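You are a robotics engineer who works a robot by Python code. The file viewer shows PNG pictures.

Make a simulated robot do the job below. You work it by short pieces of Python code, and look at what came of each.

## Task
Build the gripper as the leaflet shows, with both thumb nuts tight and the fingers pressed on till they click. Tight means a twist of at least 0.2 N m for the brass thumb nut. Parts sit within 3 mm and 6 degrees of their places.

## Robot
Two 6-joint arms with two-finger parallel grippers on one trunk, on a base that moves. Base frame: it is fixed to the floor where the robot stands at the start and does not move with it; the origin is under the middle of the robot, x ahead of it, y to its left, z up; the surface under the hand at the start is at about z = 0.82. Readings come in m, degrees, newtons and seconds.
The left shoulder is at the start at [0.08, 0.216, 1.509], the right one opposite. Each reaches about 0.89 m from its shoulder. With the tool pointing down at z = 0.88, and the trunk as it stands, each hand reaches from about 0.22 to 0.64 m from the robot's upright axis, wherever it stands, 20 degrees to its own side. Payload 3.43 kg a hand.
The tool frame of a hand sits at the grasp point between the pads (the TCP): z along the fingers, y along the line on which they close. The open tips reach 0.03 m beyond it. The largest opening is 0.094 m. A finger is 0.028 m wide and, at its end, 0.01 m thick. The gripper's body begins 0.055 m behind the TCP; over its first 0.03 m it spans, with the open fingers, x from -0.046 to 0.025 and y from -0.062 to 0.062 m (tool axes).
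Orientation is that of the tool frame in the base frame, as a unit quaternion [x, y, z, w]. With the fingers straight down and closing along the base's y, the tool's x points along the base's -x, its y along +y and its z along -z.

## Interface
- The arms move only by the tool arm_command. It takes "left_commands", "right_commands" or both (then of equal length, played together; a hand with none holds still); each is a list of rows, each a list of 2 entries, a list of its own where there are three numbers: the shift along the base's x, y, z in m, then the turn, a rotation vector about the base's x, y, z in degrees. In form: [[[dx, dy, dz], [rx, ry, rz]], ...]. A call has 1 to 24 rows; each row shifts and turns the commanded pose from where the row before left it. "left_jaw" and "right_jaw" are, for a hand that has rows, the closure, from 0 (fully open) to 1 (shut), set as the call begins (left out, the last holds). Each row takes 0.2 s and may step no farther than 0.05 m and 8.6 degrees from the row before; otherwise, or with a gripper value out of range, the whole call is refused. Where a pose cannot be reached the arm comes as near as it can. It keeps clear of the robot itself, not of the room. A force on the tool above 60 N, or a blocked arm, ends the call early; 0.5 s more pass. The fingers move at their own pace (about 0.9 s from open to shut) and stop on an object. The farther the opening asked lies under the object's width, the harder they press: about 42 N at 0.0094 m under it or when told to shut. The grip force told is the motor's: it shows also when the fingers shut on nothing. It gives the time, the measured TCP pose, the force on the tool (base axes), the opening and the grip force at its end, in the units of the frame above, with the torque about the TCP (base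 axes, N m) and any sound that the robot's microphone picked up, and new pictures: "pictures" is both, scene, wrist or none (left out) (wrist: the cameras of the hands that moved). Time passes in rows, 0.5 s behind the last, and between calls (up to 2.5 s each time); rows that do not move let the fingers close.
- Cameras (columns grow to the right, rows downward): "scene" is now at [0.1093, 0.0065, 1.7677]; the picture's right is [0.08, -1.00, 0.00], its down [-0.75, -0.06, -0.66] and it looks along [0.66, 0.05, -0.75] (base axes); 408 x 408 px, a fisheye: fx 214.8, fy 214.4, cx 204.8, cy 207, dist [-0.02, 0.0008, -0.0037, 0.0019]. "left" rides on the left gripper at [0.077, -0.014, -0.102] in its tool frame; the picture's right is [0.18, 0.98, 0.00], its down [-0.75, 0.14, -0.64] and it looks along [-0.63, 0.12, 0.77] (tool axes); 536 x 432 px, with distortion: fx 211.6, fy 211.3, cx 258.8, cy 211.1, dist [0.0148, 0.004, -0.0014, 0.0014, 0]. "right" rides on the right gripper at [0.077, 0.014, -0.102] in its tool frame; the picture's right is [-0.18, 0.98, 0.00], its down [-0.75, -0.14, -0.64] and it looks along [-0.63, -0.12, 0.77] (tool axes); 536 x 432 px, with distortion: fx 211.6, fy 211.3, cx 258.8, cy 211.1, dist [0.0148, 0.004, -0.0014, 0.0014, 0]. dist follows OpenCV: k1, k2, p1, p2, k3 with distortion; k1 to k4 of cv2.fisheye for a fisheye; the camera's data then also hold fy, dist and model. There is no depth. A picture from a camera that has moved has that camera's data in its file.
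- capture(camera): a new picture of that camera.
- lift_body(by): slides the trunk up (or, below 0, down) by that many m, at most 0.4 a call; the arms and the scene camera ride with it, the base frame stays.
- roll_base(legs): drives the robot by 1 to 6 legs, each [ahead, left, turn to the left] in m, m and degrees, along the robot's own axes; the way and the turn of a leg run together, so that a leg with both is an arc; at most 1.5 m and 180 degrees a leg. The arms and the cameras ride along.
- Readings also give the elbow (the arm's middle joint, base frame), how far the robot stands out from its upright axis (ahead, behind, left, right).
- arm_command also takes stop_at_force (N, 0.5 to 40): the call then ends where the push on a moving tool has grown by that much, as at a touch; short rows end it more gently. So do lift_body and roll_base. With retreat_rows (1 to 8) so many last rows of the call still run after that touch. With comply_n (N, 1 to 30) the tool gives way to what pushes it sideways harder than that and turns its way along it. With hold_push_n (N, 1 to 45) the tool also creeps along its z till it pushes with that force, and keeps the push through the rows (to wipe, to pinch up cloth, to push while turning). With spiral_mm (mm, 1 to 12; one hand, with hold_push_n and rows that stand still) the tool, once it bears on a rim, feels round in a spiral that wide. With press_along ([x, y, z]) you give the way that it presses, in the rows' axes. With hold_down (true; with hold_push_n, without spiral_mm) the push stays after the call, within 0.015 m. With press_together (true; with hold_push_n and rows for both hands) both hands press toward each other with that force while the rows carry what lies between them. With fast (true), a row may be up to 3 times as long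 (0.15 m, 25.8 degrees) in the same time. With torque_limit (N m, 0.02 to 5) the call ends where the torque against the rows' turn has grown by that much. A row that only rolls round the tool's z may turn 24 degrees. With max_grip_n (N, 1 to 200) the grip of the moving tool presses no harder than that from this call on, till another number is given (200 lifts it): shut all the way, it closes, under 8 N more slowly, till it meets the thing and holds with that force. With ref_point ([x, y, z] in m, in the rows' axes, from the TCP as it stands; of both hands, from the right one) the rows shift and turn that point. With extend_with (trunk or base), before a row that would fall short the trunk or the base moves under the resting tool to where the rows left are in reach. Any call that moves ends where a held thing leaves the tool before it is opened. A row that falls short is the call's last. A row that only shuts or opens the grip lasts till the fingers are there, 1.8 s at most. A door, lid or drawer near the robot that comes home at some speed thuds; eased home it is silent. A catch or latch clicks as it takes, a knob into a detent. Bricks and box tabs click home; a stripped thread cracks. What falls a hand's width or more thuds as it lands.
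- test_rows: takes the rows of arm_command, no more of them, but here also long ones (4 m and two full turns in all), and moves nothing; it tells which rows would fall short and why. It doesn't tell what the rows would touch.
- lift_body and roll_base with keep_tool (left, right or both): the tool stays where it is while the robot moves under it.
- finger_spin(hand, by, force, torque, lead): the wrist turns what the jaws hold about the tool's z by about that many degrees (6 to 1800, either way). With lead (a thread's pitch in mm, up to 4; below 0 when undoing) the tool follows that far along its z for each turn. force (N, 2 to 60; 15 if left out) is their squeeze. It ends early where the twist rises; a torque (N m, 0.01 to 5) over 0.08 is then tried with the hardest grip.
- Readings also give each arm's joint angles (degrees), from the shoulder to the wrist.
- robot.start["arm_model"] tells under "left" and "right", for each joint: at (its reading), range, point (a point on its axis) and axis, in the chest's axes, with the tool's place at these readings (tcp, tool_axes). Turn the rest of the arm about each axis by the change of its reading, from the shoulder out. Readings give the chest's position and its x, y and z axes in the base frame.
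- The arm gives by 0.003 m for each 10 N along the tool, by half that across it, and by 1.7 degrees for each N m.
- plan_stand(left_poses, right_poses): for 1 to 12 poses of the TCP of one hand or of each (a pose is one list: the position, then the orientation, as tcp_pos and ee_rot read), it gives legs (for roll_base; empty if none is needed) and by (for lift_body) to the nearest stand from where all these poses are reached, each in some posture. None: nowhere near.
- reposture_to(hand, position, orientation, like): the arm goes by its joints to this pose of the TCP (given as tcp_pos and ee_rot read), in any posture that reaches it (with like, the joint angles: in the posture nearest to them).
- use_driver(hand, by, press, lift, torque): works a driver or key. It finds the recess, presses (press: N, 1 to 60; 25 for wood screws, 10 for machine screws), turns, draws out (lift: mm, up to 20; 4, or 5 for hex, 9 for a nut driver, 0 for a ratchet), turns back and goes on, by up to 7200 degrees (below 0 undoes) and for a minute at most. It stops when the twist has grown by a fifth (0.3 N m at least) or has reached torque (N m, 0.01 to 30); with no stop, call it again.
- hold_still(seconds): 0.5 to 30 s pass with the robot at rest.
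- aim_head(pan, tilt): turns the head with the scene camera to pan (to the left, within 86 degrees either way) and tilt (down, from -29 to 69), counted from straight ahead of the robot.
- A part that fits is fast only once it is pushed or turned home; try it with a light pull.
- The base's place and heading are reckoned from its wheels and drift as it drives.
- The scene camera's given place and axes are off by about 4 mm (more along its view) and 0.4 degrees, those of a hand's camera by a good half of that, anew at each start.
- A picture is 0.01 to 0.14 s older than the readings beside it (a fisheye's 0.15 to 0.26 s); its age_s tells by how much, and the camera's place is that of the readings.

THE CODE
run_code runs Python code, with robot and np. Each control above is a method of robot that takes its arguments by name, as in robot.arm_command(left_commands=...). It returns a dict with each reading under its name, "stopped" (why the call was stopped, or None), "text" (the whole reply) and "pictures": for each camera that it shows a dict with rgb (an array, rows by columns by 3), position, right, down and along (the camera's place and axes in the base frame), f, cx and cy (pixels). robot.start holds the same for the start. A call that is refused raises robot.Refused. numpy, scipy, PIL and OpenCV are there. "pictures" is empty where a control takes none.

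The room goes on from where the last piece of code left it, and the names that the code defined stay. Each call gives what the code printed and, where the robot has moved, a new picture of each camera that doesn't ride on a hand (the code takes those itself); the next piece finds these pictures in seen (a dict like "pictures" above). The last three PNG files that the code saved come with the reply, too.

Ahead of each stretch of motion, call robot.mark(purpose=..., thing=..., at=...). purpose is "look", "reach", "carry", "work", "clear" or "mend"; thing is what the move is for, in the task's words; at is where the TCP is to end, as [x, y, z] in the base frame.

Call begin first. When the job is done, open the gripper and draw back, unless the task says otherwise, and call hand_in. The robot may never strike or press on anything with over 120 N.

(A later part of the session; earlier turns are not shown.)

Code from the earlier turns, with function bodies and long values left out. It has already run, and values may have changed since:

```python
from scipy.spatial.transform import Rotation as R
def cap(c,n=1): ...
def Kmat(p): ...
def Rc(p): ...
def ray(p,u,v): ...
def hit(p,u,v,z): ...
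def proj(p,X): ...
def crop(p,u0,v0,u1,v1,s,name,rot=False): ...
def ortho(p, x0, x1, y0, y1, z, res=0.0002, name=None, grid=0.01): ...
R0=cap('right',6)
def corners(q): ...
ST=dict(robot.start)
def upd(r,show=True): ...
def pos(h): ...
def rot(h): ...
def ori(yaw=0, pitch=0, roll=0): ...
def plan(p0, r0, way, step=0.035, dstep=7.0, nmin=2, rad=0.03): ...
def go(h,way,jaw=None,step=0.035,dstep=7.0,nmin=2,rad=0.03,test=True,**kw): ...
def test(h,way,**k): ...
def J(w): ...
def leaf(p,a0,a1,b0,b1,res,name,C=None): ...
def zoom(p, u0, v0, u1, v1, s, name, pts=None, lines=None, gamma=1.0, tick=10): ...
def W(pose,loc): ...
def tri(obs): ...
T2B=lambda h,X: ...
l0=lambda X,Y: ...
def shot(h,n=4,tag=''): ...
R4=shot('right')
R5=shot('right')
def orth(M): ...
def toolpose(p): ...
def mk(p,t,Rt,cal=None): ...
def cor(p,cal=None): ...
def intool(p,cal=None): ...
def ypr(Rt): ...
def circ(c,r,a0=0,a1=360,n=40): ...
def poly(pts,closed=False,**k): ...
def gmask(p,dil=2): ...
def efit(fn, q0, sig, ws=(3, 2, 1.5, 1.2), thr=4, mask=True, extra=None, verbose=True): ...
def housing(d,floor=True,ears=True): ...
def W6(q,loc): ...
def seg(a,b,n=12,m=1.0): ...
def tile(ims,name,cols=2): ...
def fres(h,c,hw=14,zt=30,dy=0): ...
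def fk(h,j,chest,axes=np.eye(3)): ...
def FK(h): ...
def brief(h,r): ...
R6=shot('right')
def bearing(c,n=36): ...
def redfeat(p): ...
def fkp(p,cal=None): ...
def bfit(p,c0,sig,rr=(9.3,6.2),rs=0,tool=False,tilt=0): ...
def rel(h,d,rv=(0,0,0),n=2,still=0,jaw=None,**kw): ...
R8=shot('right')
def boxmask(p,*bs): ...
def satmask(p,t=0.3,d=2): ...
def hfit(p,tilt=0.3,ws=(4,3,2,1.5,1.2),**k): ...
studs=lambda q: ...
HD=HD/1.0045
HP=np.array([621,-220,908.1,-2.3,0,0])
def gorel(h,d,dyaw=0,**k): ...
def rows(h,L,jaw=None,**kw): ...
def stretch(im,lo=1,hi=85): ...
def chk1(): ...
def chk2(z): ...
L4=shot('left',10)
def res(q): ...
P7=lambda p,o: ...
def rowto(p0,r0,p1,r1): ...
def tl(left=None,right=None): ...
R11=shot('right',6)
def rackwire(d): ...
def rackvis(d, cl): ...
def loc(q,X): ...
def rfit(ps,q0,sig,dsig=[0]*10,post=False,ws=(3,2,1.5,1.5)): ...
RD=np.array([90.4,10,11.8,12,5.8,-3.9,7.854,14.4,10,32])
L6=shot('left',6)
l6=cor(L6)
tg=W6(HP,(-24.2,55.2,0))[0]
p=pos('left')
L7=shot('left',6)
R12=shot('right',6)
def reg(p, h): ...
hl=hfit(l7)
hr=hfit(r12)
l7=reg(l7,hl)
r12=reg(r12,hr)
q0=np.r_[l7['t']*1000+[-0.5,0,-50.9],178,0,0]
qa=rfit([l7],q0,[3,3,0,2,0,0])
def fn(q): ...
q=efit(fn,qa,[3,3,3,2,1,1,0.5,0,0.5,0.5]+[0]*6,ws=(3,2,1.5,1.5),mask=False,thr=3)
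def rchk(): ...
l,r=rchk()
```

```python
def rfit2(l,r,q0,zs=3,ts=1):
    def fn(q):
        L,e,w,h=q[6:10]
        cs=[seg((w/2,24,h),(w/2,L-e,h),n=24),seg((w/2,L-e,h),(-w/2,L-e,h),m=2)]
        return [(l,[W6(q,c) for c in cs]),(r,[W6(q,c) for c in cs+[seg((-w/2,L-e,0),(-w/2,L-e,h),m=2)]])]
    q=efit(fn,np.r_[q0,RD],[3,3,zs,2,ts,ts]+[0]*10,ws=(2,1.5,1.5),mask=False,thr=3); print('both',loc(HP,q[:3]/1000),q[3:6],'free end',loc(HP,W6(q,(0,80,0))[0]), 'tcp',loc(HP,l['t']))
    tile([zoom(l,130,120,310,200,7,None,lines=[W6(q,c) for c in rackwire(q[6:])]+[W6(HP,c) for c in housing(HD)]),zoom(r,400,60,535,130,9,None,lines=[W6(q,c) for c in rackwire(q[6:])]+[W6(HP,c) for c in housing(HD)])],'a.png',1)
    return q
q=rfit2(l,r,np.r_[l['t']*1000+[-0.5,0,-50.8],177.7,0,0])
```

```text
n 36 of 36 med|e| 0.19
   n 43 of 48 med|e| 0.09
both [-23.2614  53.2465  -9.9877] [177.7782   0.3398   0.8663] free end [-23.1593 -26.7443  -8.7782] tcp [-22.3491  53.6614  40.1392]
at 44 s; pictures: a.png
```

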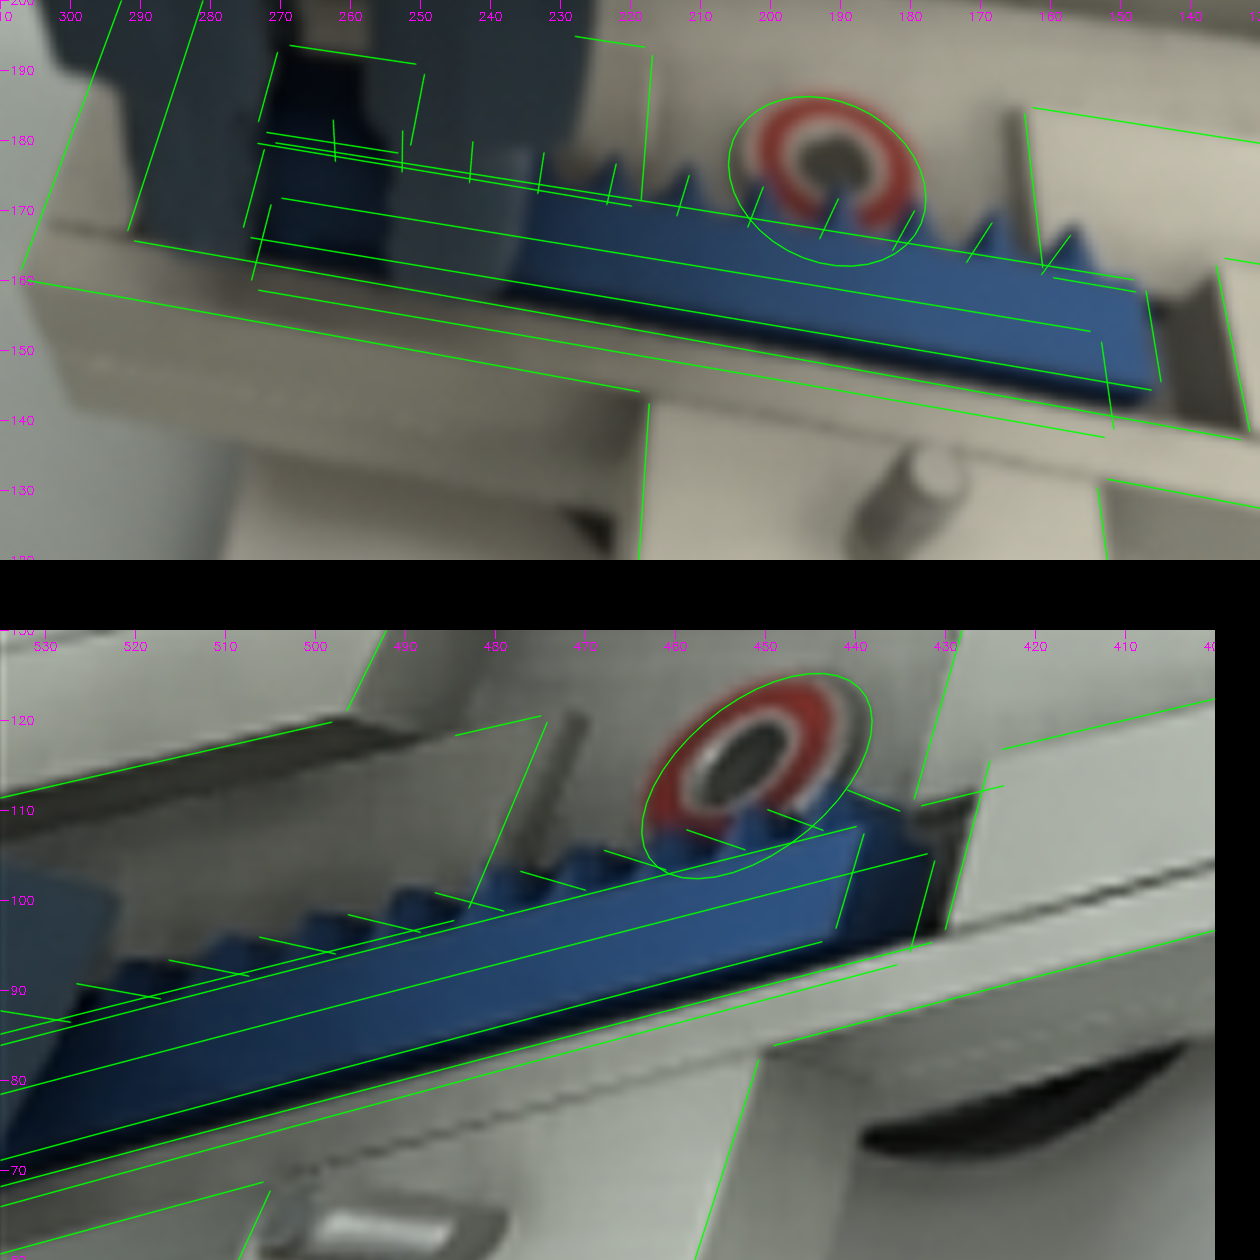

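```python
rows('left',[[-0.75,0.85,0.1]]*2+[[0,0,-0.8]]*11,stop_at_force=3.5)
l,r=rchk(); q=rfit2(l,r,np.r_[l['t']*1000+[-0.5,0,-50.5],177.7,0,0])
```

```text
left t 46.8 pos [0.6006, -0.1618, 0.9451] ypr [-2.06  0.23  0.12] | fk [ 0.5999 -0.162   0.9468] [-2.01  0.27  0.01] | F [2.2, 0.4, 0.7] T [0.05, -0.08, -0.01] open 0.0127 gf 31.8 chest [0.184, -0.0397, 1.5089] stopped stopped in row 10 (left hand): the force on the tool changed by as much as was asked; the commanded pose now lies on the row's line, as far along as the tool got
   > stopped in row 10 (left hand): the force on the tool changed by as much as was asked; the commanded pose now lies on the row's line, as far along as the tool got
   n 194 of 352 med|e| 0.19
   n 239 of 352 med|e| 0.2
   n 36 of 36 med|e| 0.09
   n 45 of 48 med|e| 0.2
both [-24.6477  55.4724 -12.2227] [178.089    1.631   -0.3638] free end [-24.0901 -24.524  -12.7304] tcp [-23.3429  55.391   36.5032]
at 47 s; pictures: scene, a.png
```

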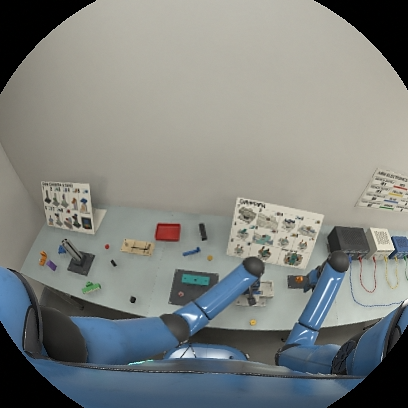

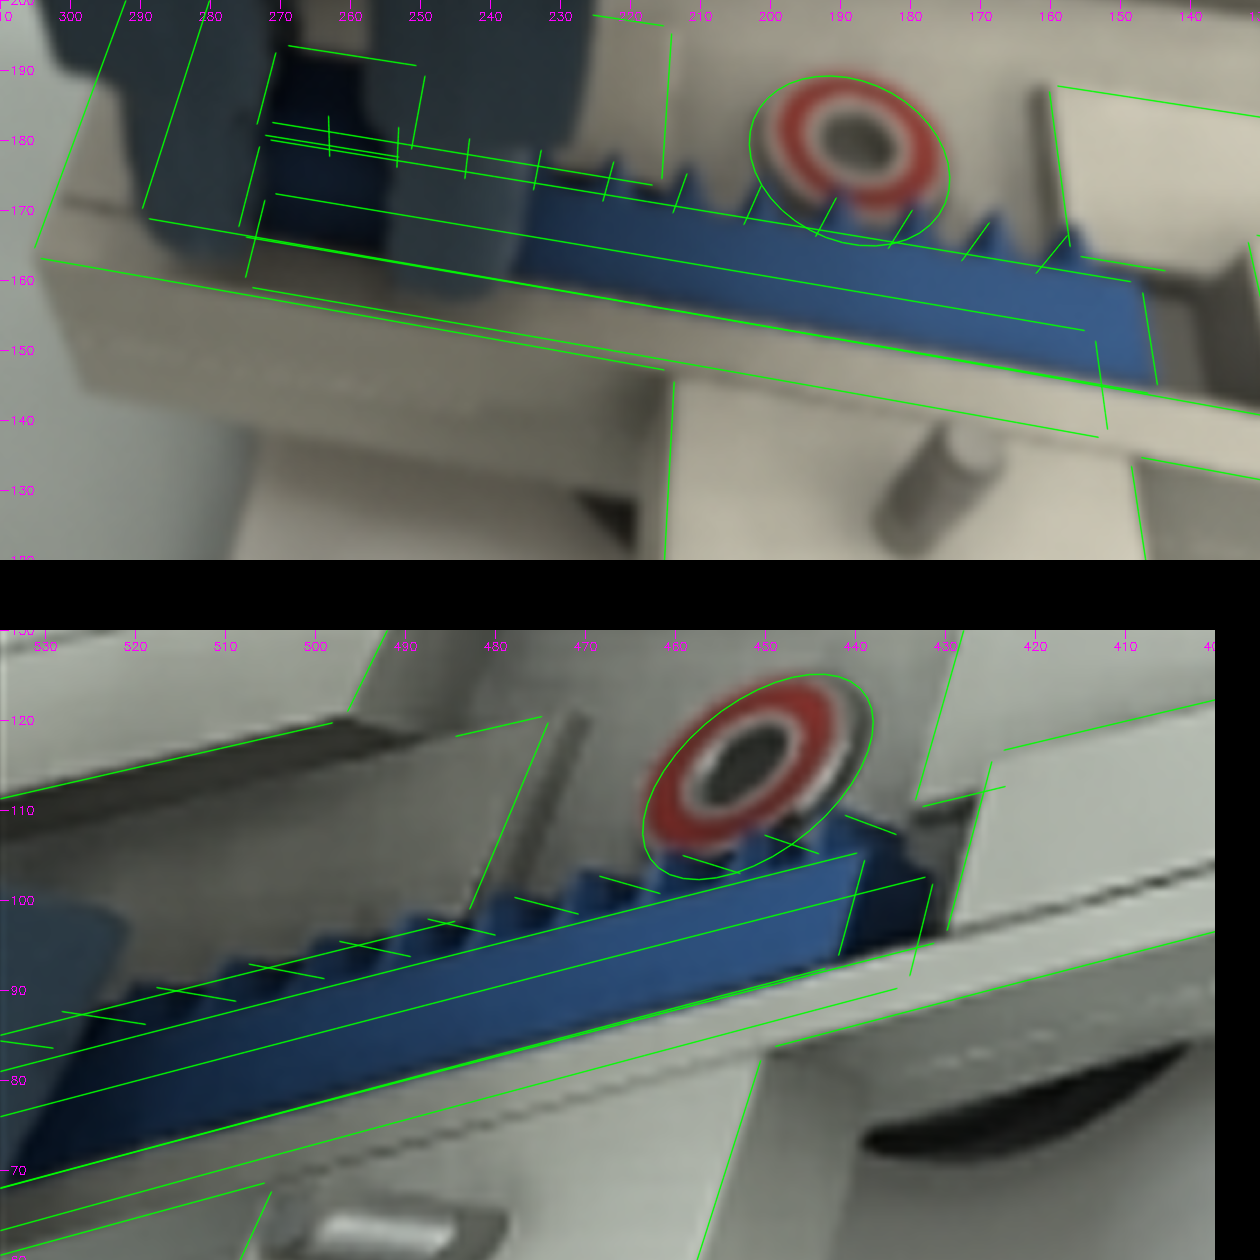

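```python
robot.mark(purpose='clear',thing='rack',at=[0.6,-0.162,0.995])
rows('left',[[0.3,0,0],[0.3,0,0]],jaw=J(0.034))
robot.mark(purpose='reach',thing='rack',at=[0.839,0.043,0.871])
p=pos('left')
go('left',[(p+[0,0,0.06],None),([0.839,0.043,1.02],ori(23.3))],rad=0.025)
R13=shot('right',8)
r=upd(robot.lift_body(by=-0.11),False); brief('left',r); print(ST['right_tcp_pos'])
L8=shot('left',6); l8=cor(L8)
zoom(l8,220,110,400,220,7,'a.png',gamma=0.8,lines=[W([839,43,820,23.3],c) for c in rackwire(RD)])
zoom(R13,370,50,535,170,7,'b.png')
```

```text
left t 48.3 pos [0.5982, -0.1632, 0.9451] ypr [-2.06  0.23  0.12] | fk [ 0.5996 -0.1607  0.9461] [-1.91  0.21  0.08] | F [0.2, 0.0, -0.6] T [0.0, -0.02, -0.02] open 0.0338 gf 0.1 chest [0.1837, -0.0397, 1.5089] stopped None
left t 51.1 pos [0.8409, 0.0449, 1.0198] ypr [22.96 -0.38 -0.16] | fk [0.8399 0.0461 1.0204] [23.   -0.45 -0.28] | F [-0.9, 0.3, -0.2] T [0.0, 0.02, -0.03] open 0.0338 gf 0.1 chest [0.1837, -0.0398, 1.5089] stopped None
left t 53.0 pos [0.8397, 0.046, 0.9105] ypr [22.84 -0.29 -0.29] | fk [0.8411 0.0449 0.9111] [22.9  -0.3  -0.27] | F [0.9, -0.2, 0.4] T [-0.05, -0.01, 0.0] open 0.0338 gf 0.1 chest [0.1849, -0.0402, 1.3988] stopped None
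[0.5703, -0.4201, 0.9282]
at 53 s; pictures: scene, a.png, b.png
```

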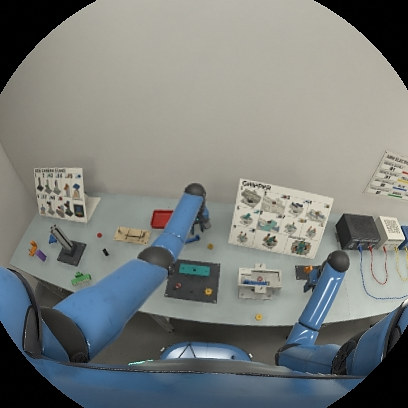

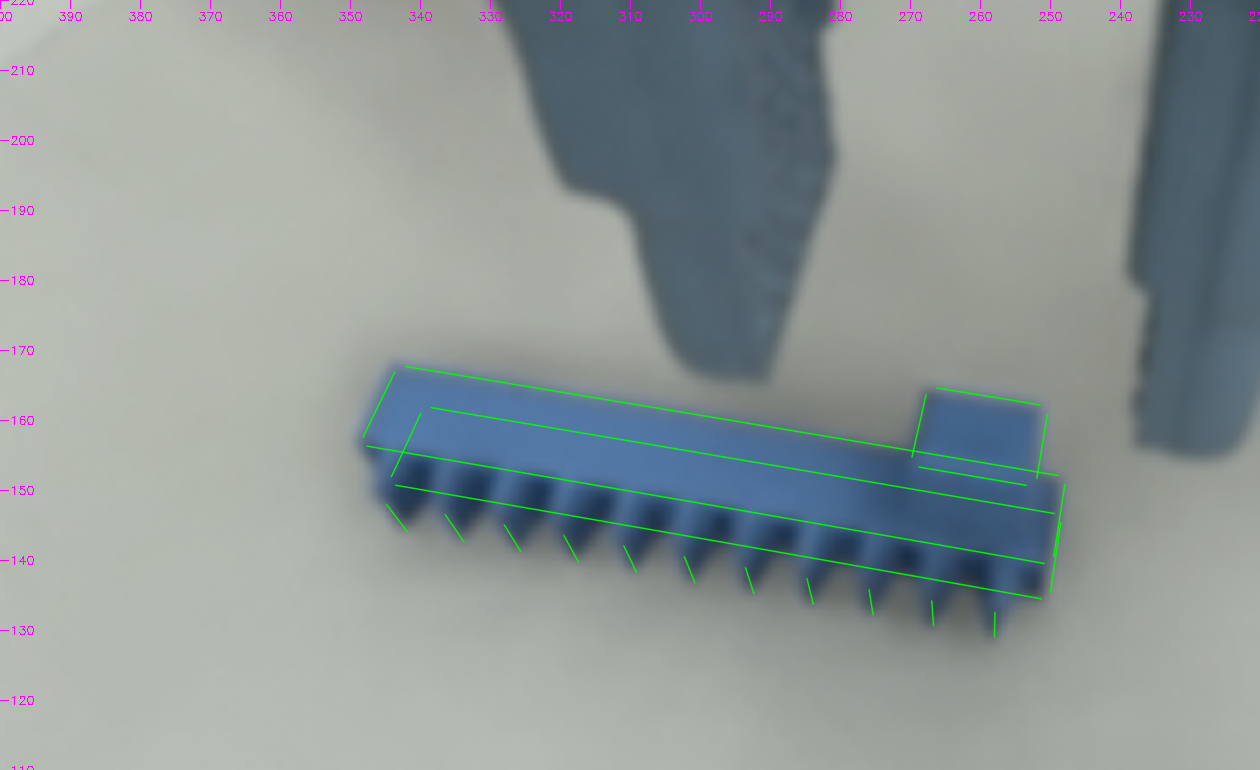

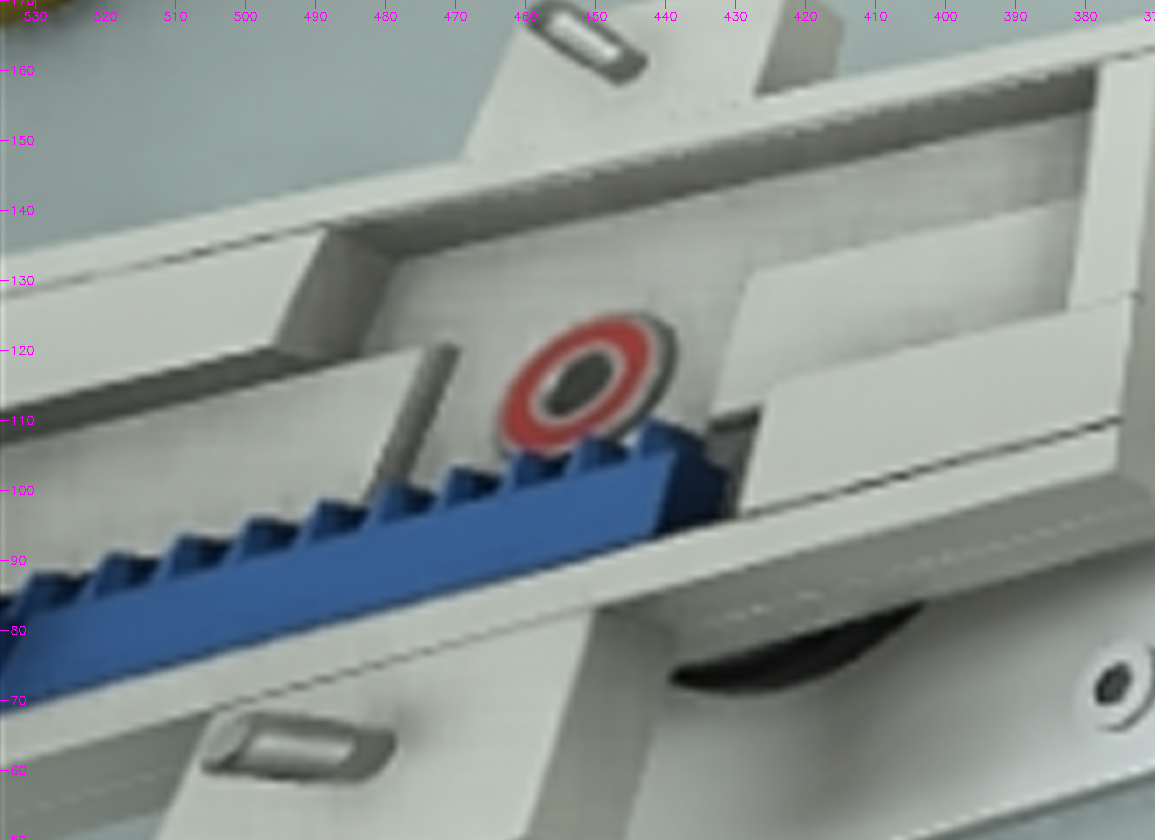

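```python
q=rfit([l8],[839,43,820,23.3,0,0],[3,3,0,2,0,0],post=True); print(q[:6],l8['t'],ypr(l8['Rt']))
d=q[:3]+[0,0,51]-l8['t']*1000; yw=q[3]; print(d)
go('left',[(pos('left')+d/1000,ori(yw))],step=0.012)
rows('left',[[0,0,0]],jaw=1.0,max_grip_n=35)
L9=shot('left',6); l9=cor(L9)
q=rfit([boxmask(l9,(225,155,305,230))],np.r_[l9['t'][:2]*1000,820,yw,0,0],[3,3,0,2,0,0]); print(q[:6],l9['t'],ypr(l9['Rt']))
G=(l9['Rt'].T@(q[:3]/1000-l9['t']),l9['Rt'].T@R.from_euler('ZYX',q[3:6],degrees=True).as_matrix()); print(G[0])
zoom(l9,220,120,400,220,7,'a.png',gamma=0.8,lines=[W6(q,c) for c in rackwire(q[6:])])
assert 0.011<ST['left_opening']<0.017
tg=W6(HP,(24.3,-55,0))[0]; print(tg)
robot.mark(purpose='carry',thing='rack',at=[tg[0],tg[1],0.944])
p=pos('left')
go('left',[(p+[0,0,0.05],None),([0.74,-0.10,0.995],ori(8)),([tg[0],tg[1],0.995],ori(-2.3)),([tg[0],tg[1],0.968],ori(-2.3))],rad=0.02)
L10=shot('left',6); R14=shot('right',6)
zoom(L10,180,40,480,240,4,'b.png'); zoom(R14,335,100,535,300,4,'c.png')
```

```text
n 76 of 76 med|e| 0.19
[838.6518  43.5787 820.      23.0296   0.       0.    ] [0.8403 0.0445 0.9107] [22.9507 -0.1755 -0.2577]
[ -1.6846  -0.8936 -39.7027]
left t 54.3 pos [0.8385, 0.0441, 0.8702] ypr [23.32 -0.    0.  ] | fk [0.8401 0.0445 0.871 ] [23.39  0.    0.  ] | F [0.9, 0.2, 0.1] T [-0.02, 0.02, 0.01] open 0.0338 gf 0.1 chest [0.1852, -0.0403, 1.3988] stopped None
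left t 55.7 pos [0.839, 0.0439, 0.8707] ypr [23.32 -0.    0.  ] | fk [0.8402 0.0446 0.8709] [23.39 -0.07  0.06] | F [-0.4, 0.8, 0.0] T [0.0, 0.0, -0.02] open 0.0128 gf 33.1 chest [0.185, -0.0402, 1.3988] stopped None
   > left_mean force: [0.01, -0.09, 0.37]
   > right_mean force: [0.09, 0.15, 0.11]
   n 37 of 52 med|e| 0.09
[840.7264  46.1913 820.      23.3517   0.       0.    ] [0.8408 0.0448 0.8715] [23.3374  0.0611  0.0381]
[-0.0004  0.0013  0.0515]
[ 0.6431 -0.2759  0.9081]
left t 59.3 pos [0.6433, -0.2745, 0.968] ypr [-2.29  0.11  0.23] | fk [ 0.6443 -0.2752  0.9682] [-2.35  0.28  0.12] | F [0.6, -0.3, -0.9] T [-0.02, 0.02, 0.0] open 0.0128 gf 33.0 chest [0.1853, -0.0401, 1.3988] stopped None
at 59 s; pictures: scene, a.png, b.png, c.png
```

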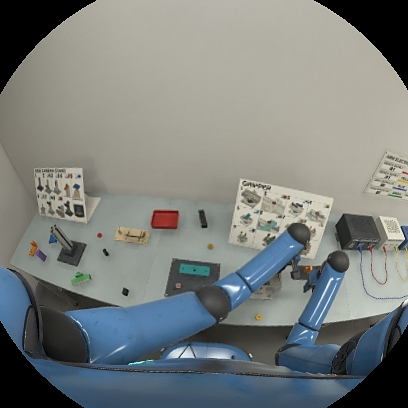

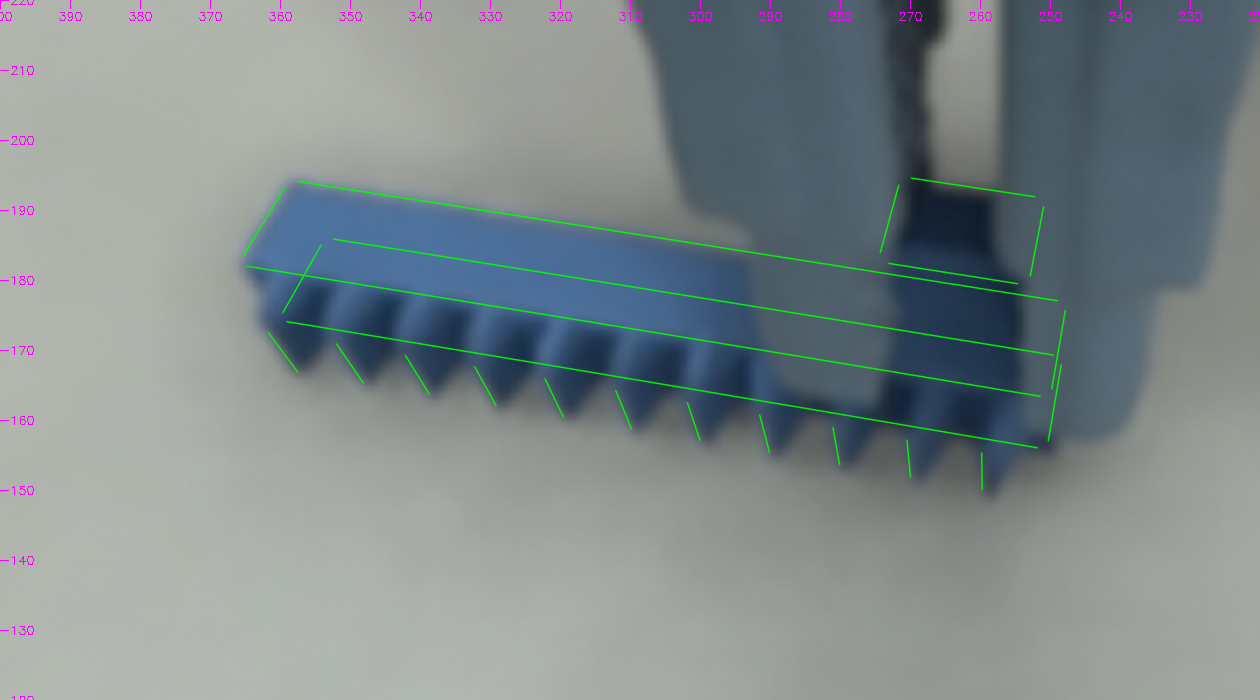

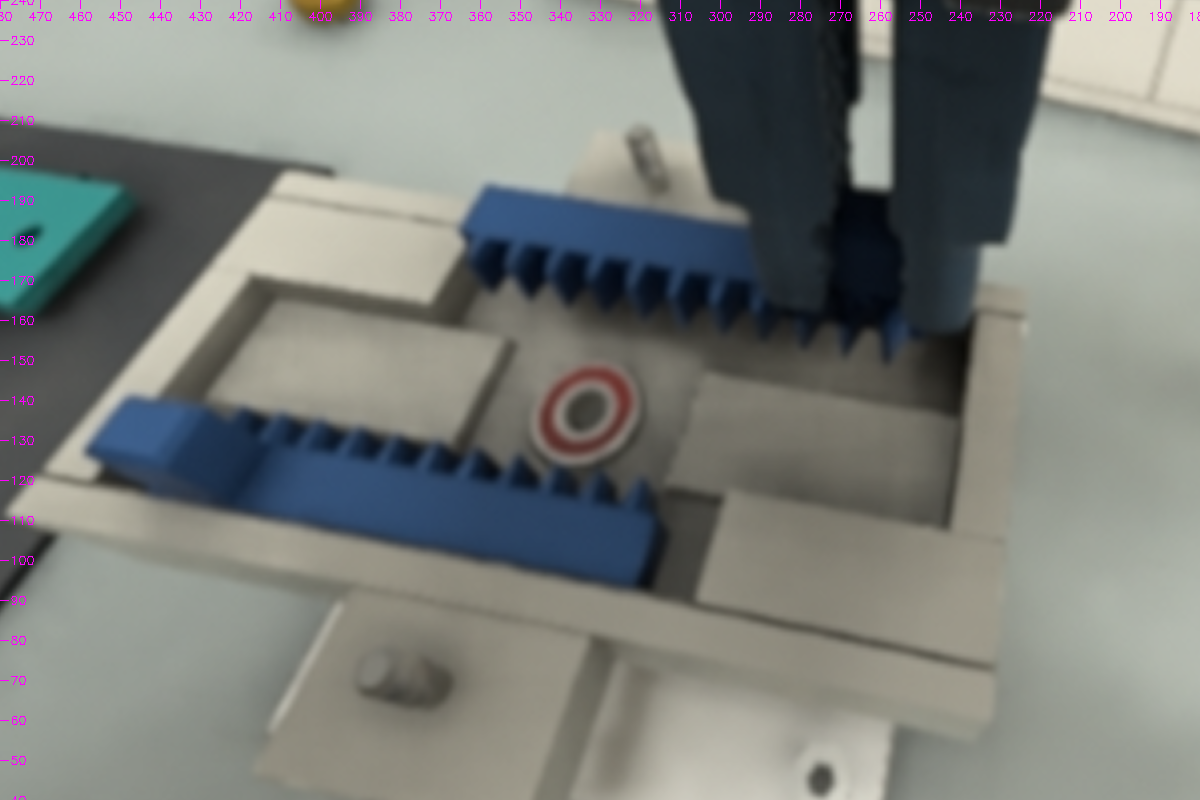

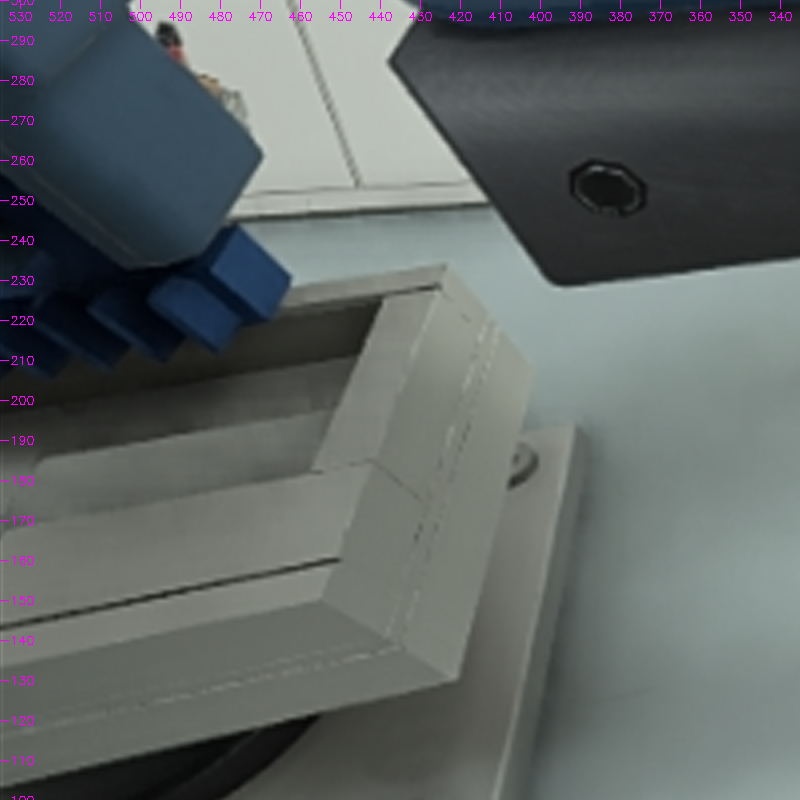

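```python
l=cor(L10); h=hfit(l); print(h); l=reg(l,h)
r=cor(R14); h=hfit(r,ws=(6,4,3,2,1.5)); print(h); r=reg(r,h)
def held(p,G): 
    return np.r_[(p['t']+p['Rt']@G[0])*1000,R.from_matrix(p['Rt']@G[1]).as_euler('ZYX',degrees=True)]
G=(np.array([-0.0001,0.0004,0.0510]),G[1])
q=held(l,G); print(loc(HP,q[:3]/1000),q[3:],loc(HP,l['t']))
qf=np.r_[W6(HP,(-24.6,55,-HD[4]))[0]*1000,177.7,0,0]
zoom(l,230,80,470,210,6,'a.png',gamma=0.8,lines=[W6(q,c) for c in rackwire(RD)]+[W6(qf,c) for c in rackwire(RD)]+[W6(HP,c) for c in housing(HD)])
zoom(r,400,130,535,260,7,'b.png',gamma=0.8,lines=[W6(q,c) for c in rackwire(RD)]+[W6(HP,c) for c in housing(HD)])
```

```text
n 198 of 352 med|e| 0.18
[ 621.6347 -218.139   908.8979   -2.3261   -0.1514    0.1869]
   n 50 of 352 med|e| 0.18
[ 621.3309 -216.8539  907.3329   -2.2178    0.0445    0.1452]
[ 24.1828 -55.7199   8.2564] [-2.3085 -0.076  -0.0437] [ 23.9606 -56.1149  59.256 ]
at 59 s; pictures: a.png, b.png
```

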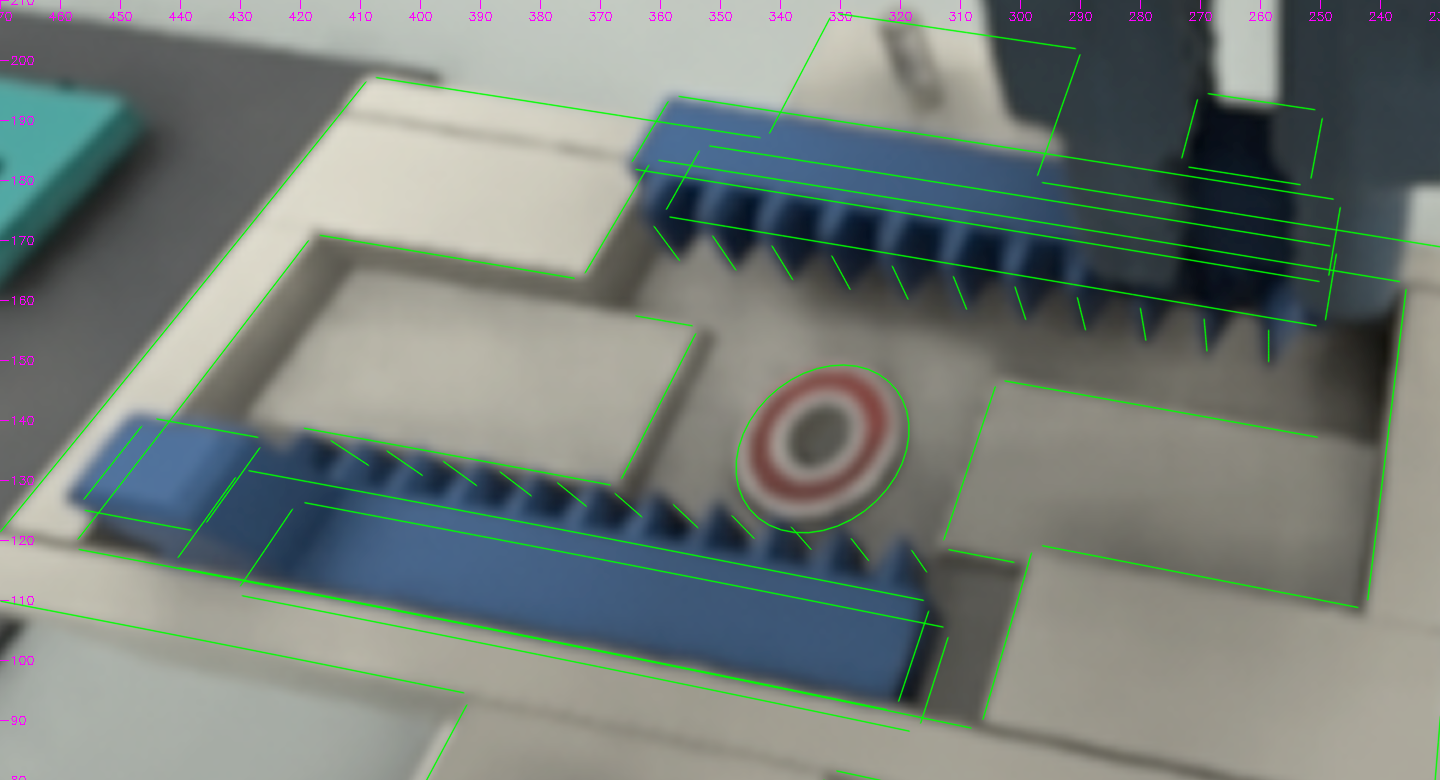

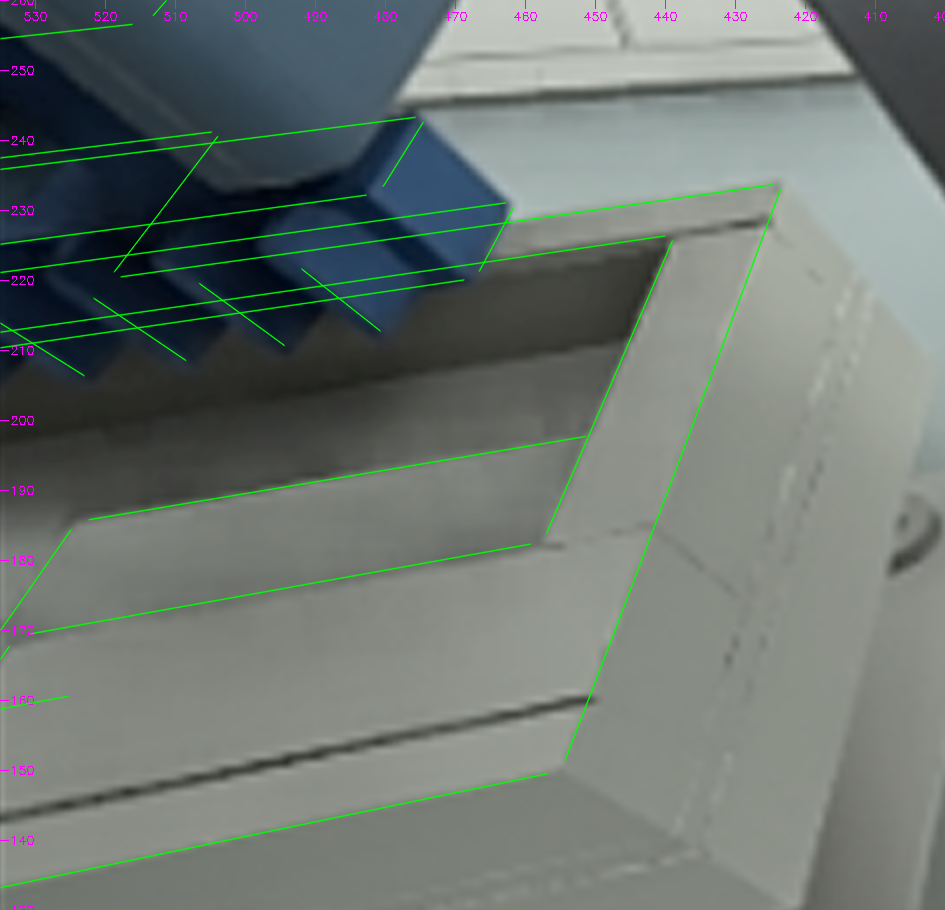

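```python
rows('left',[[-0.4,0.35,-2.5]]*2+[[0,0,-1.5]]*4+[[0.4,0,-1.3]]*3+[[0,0,-1.2]]*4+[[0,0,-0.8]]*8,stop_at_force=3.5)
l=cor(shot('left',6)); l=reg(l,hfit(l)); q=held(l,G); print(loc(HP,q[:3]/1000),q[3:],loc(HP,l['t']))
zoom(l,230,80,470,210,6,'a.png',gamma=0.8)
```

```text
left t 63.6 pos [0.643, -0.2751, 0.9462] ypr [-2.41  0.11  0.12] | fk [ 0.645  -0.2749  0.9465] [-2.28  0.23  0.21] | F [0.5, 0.0, 0.0] T [-0.05, 0.07, 0.0] open 0.0128 gf 33.5 chest [0.185, -0.0403, 1.3988] stopped stopped in row 19 (left hand): the force on the tool changed by as much as was asked; the commanded pose now lies on the row's line, as far along as the tool got
   > stopped in row 19 (left hand): the force on the tool changed by as much as was asked; the commanded pose now lies on the row's line, as far along as the tool got
   n 202 of 352 med|e| 0.23
[ 24.5051 -55.4839 -14.0542] [-2.2248 -0.1346  0.1554] [ 24.2316 -56.0564  36.9435]
at 64 s; pictures: scene, a.png
```

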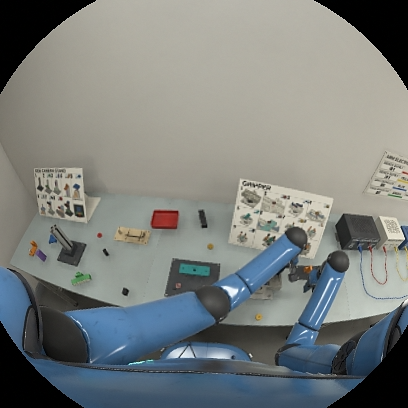

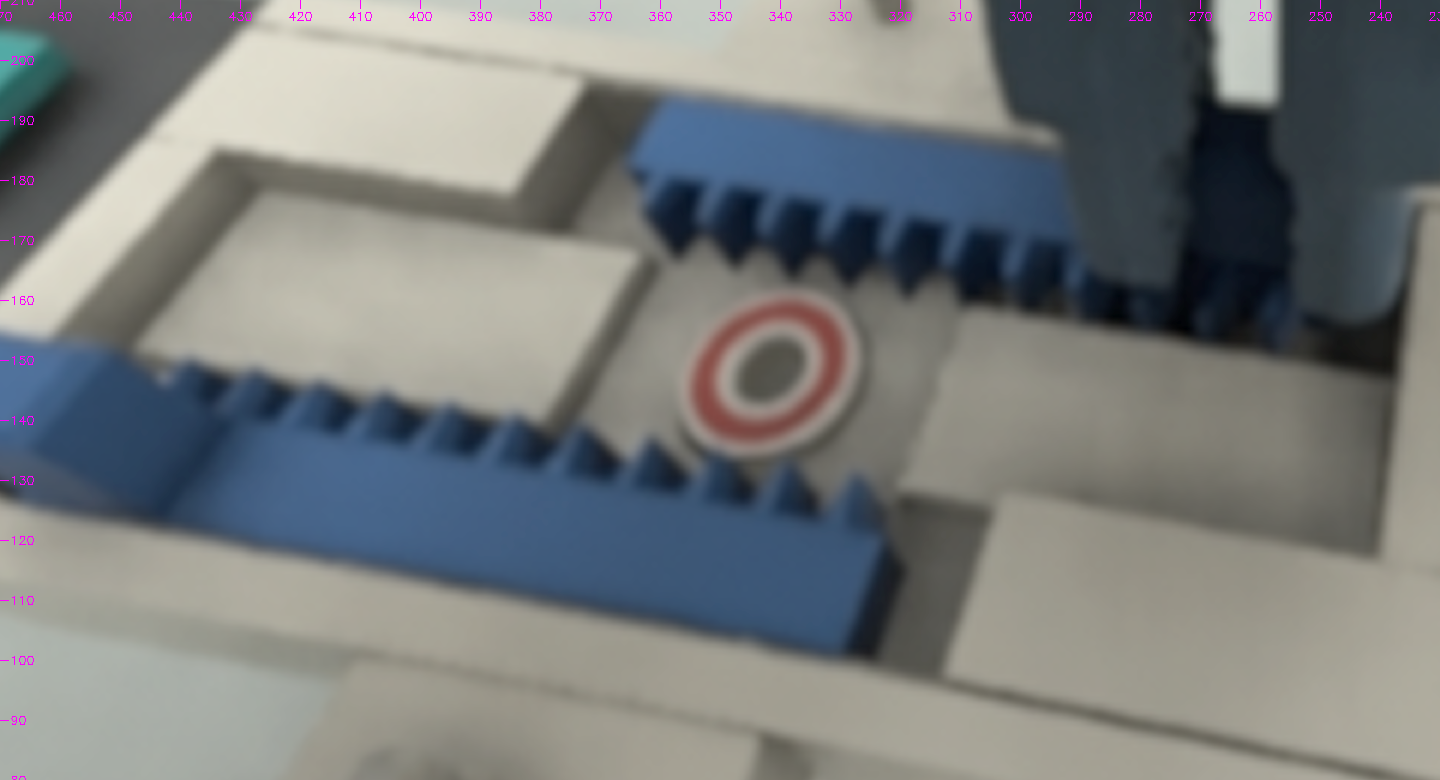

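```python
n1=hit(cor(R4),535-521/3,270-373/3,0.831); n2=hit(cor(L4),535.5-1394/3,299.5-604/3,0.831); print(n1,n2,tri([(cor(R4),535-521/3,270-373/3),(cor(L4),535.5-1394/3,299.5-604/3)]))
NF=(n1+n2)/2
robot.mark(purpose='clear',thing='rack',at=[0.643,-0.275,1.0])
rows('left',[[0,0,0],[0,0,0]],jaw=J(0.042))
robot.mark(purpose='reach',thing='brass thumb nut',at=[NF[0],NF[1],0.855])
p=pos('left')
go('left',[(p+[0,0,0.052],None),([0.74,-0.10,0.995],ori(0)),([NF[0],NF[1],0.93],ori(0)),([NF[0],NF[1],0.888],ori(0))],rad=0.02)
L11=shot('left',6); l=cor(L11)
tile([zoom(l,210,110,310,210,7,None,gamma=0.8,lines=[circ(NF*1000,13)/1000]),zoom(R8,117,137,167,187,14,None,gamma=0.8),zoom(R4,335,120,385,170,14,None,gamma=0.8),zoom(R0,175,110,225,160,14,None,gamma=0.8)],'a.png')
```

```text
[ 0.7985 -0.0191  0.831 ] [ 0.8007 -0.0197  0.831 ] (array([ 0.7998, -0.0192,  0.8308]), [[-0.0, 0.7], [0.2, -0.6]])
left t 64.5 pos [0.6432, -0.2752, 0.9459] ypr [-2.41  0.11  0.12] | fk [ 0.6451 -0.275   0.9459] [-2.28  0.22  0.21] | F [0.4, 0.3, -0.2] T [-0.02, 0.02, -0.02] open 0.0418 gf 0.0 chest [0.1851, -0.0404, 1.3988] stopped None
   > left_mean force: [-0.01, 0.21, 0.22]
   > right_mean force: [-0.12, -0.51, -0.14]
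left t 67.5 pos [0.8008, -0.0208, 0.8862] ypr [ 0.11 -0.   -0.11] | fk [ 0.8014 -0.0192  0.8876] [ 0.09 -0.    0.02] | F [-0.2, 0.3, -0.3] T [-0.01, -0.01, 0.01] open 0.0418 gf 0.1 chest [0.1853, -0.0406, 1.3988] stopped None
at 67 s; pictures: scene, a.png
```

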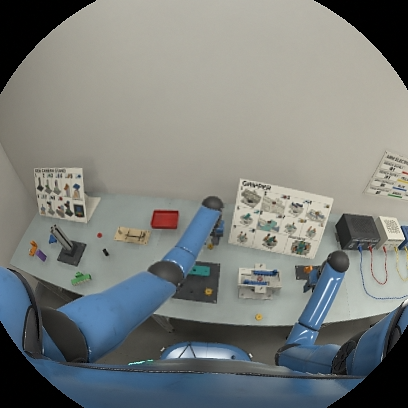

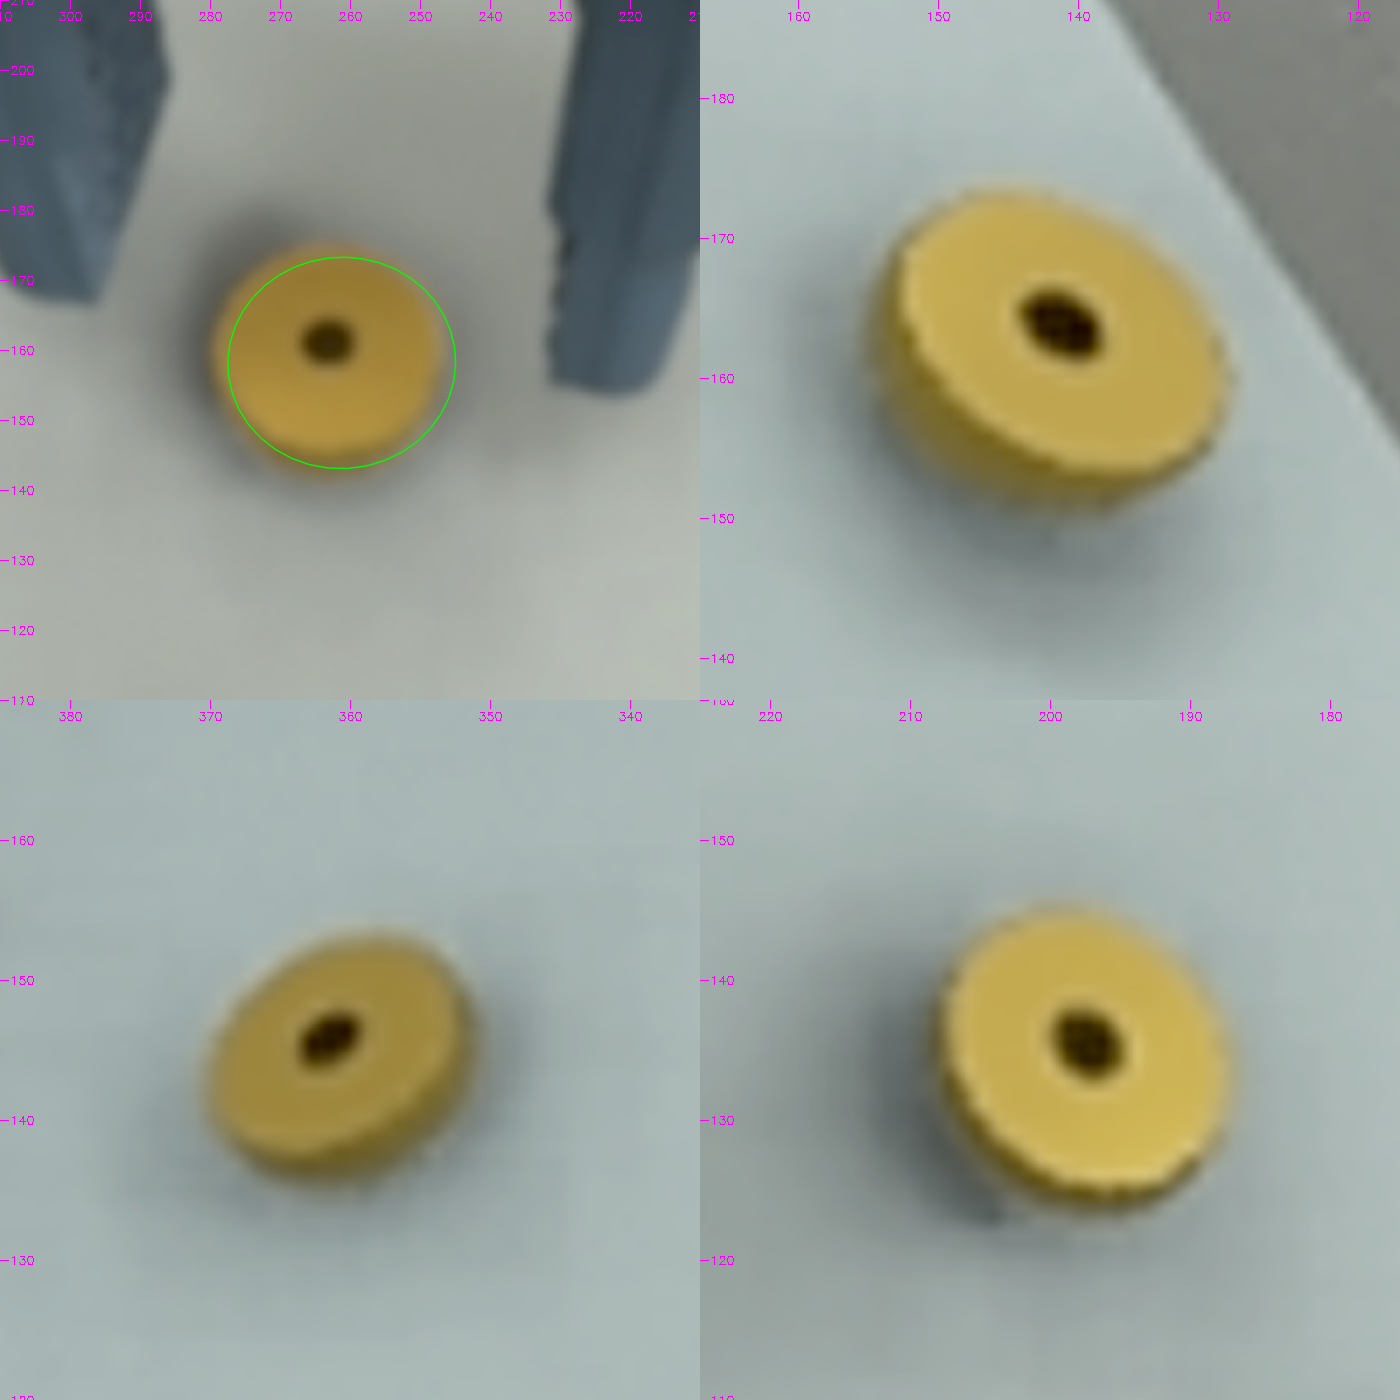

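```python
a=(l,263.15,161.1); b=(cor(R4),385-330/14,170-339/14); c=(cor(L4),535.5-1394/3,299.5-604/3)
print(tri([a,b]),tri([a,c]),tri([a,b,c]),l['t'],FK('left')[0])
print('near nut',tri([(cor(R8),167-361/14,187-325/14),(cor(R0),225-389/14,160-344/14)]))
for z in (0.830,0.832,0.834): print(z,hit(*a,z)-l['t'],np.linalg.norm(hit(l,279.6,160.5,z)-hit(l,246.9,161,z)))
```

```text
(array([ 0.8063, -0.0163,  0.8204]), [[0.0, -0.0], [-0.0, 0.0]]) (array([ 0.7998, -0.0178,  0.8336]), [[0.0, -0.1], [-0.0, 0.0]]) (array([ 0.7999, -0.0185,  0.8317]), [[-0.9, -1.2], [0.6, 0.7], [0.4, -0.3]]) [ 0.8013 -0.0198  0.888 ] [ 0.8014 -0.0192  0.8876]
near nut (array([ 0.48  , -0.2283,  0.8318]), [[-0.3, -0.6], [-0.6, 0.2]])
0.83 [ 0.0004  0.0024 -0.058 ] 0.026470221916941337
0.832 [-0.0006  0.0022 -0.056 ] 0.026134944373425627
0.834 [-0.0016  0.0019 -0.054 ] 0.025799666829909938
at 67 s; pictures: none, as the robot has not moved
```

```python
go('left',[(pos('left')+np.array([-0.6,2.2,-33])/1000,ori(0))],step=0.012)
rows('left',[[0,0,0]],jaw=1.0,max_grip_n=30)
L12=shot('left',6)
assert 0.022<ST['left_opening']<0.028
robot.mark(purpose='carry',thing='brass thumb nut',at=[0.62,0.31,1.0])
r=upd(robot.lift_body(by=0.11),False); brief('left',r)
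go('left',[([0.62,0.31,1.0],ori(0))],step=0.04)
L13=shot('left',6); R15=shot('right',6)
tile([zoom(L12,210,130,310,230,6,None,gamma=0.8),zoom(L13,210,130,310,230,6,None,gamma=0.8)],'a.png')
tile([zoom(R5,170,150,220,200,14,None,gamma=0.7),zoom(R6,142,184,196,238,13,None,gamma=0.6)],'b.png')
zoom(R15,350,50,535,190,6,'c.png')
```

```text
left t 68.6 pos [0.7994, -0.0165, 0.8553] ypr [ 0.11  0.11 -0.23] | fk [ 0.8005 -0.0166  0.8552] [ 0.09  0.09 -0.02] | F [0.0, -0.3, 0.7] T [0.01, -0.03, 0.03] open 0.0418 gf 0.1 chest [0.1853, -0.0403, 1.3988] stopped None
left t 70.3 pos [0.7993, -0.016, 0.8556] ypr [ 0.11  0.11 -0.11] | fk [ 0.8006 -0.0167  0.8558] [-0.01  0.1  -0.02] | F [-0.2, -0.5, 0.9] T [-0.02, 0.0, 0.0] open 0.0247 gf 24.2 chest [0.1851, -0.0404, 1.3988] stopped None
   > left_mean force: [-0.33, -0.04, 0.53]
   > right_mean force: [0.07, 0.21, -0.04]
left t 72.2 pos [0.7985, -0.0167, 0.9647] ypr [ 0.11 -0.   -0.11] | fk [ 0.7985 -0.0166  0.9651] [ 0.09  0.08 -0.02] | F [-0.6, -0.1, -0.4] T [0.03, 0.0, 0.0] open 0.025 gf 24.4 chest [0.1832, -0.0403, 1.5083] stopped None
left t 74.9 pos [0.6204, 0.311, 0.9991] ypr [-0.    0.23  0.23] | fk [0.6183 0.3103 0.9998] [0.02 0.15 0.16] | F [0.5, -0.4, 0.2] T [0.04, 0.03, -0.01] open 0.025 gf 24.5 chest [0.1829, -0.04, 1.5084] stopped None
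at 75 s; pictures: scene, a.png, b.png, c.png
```

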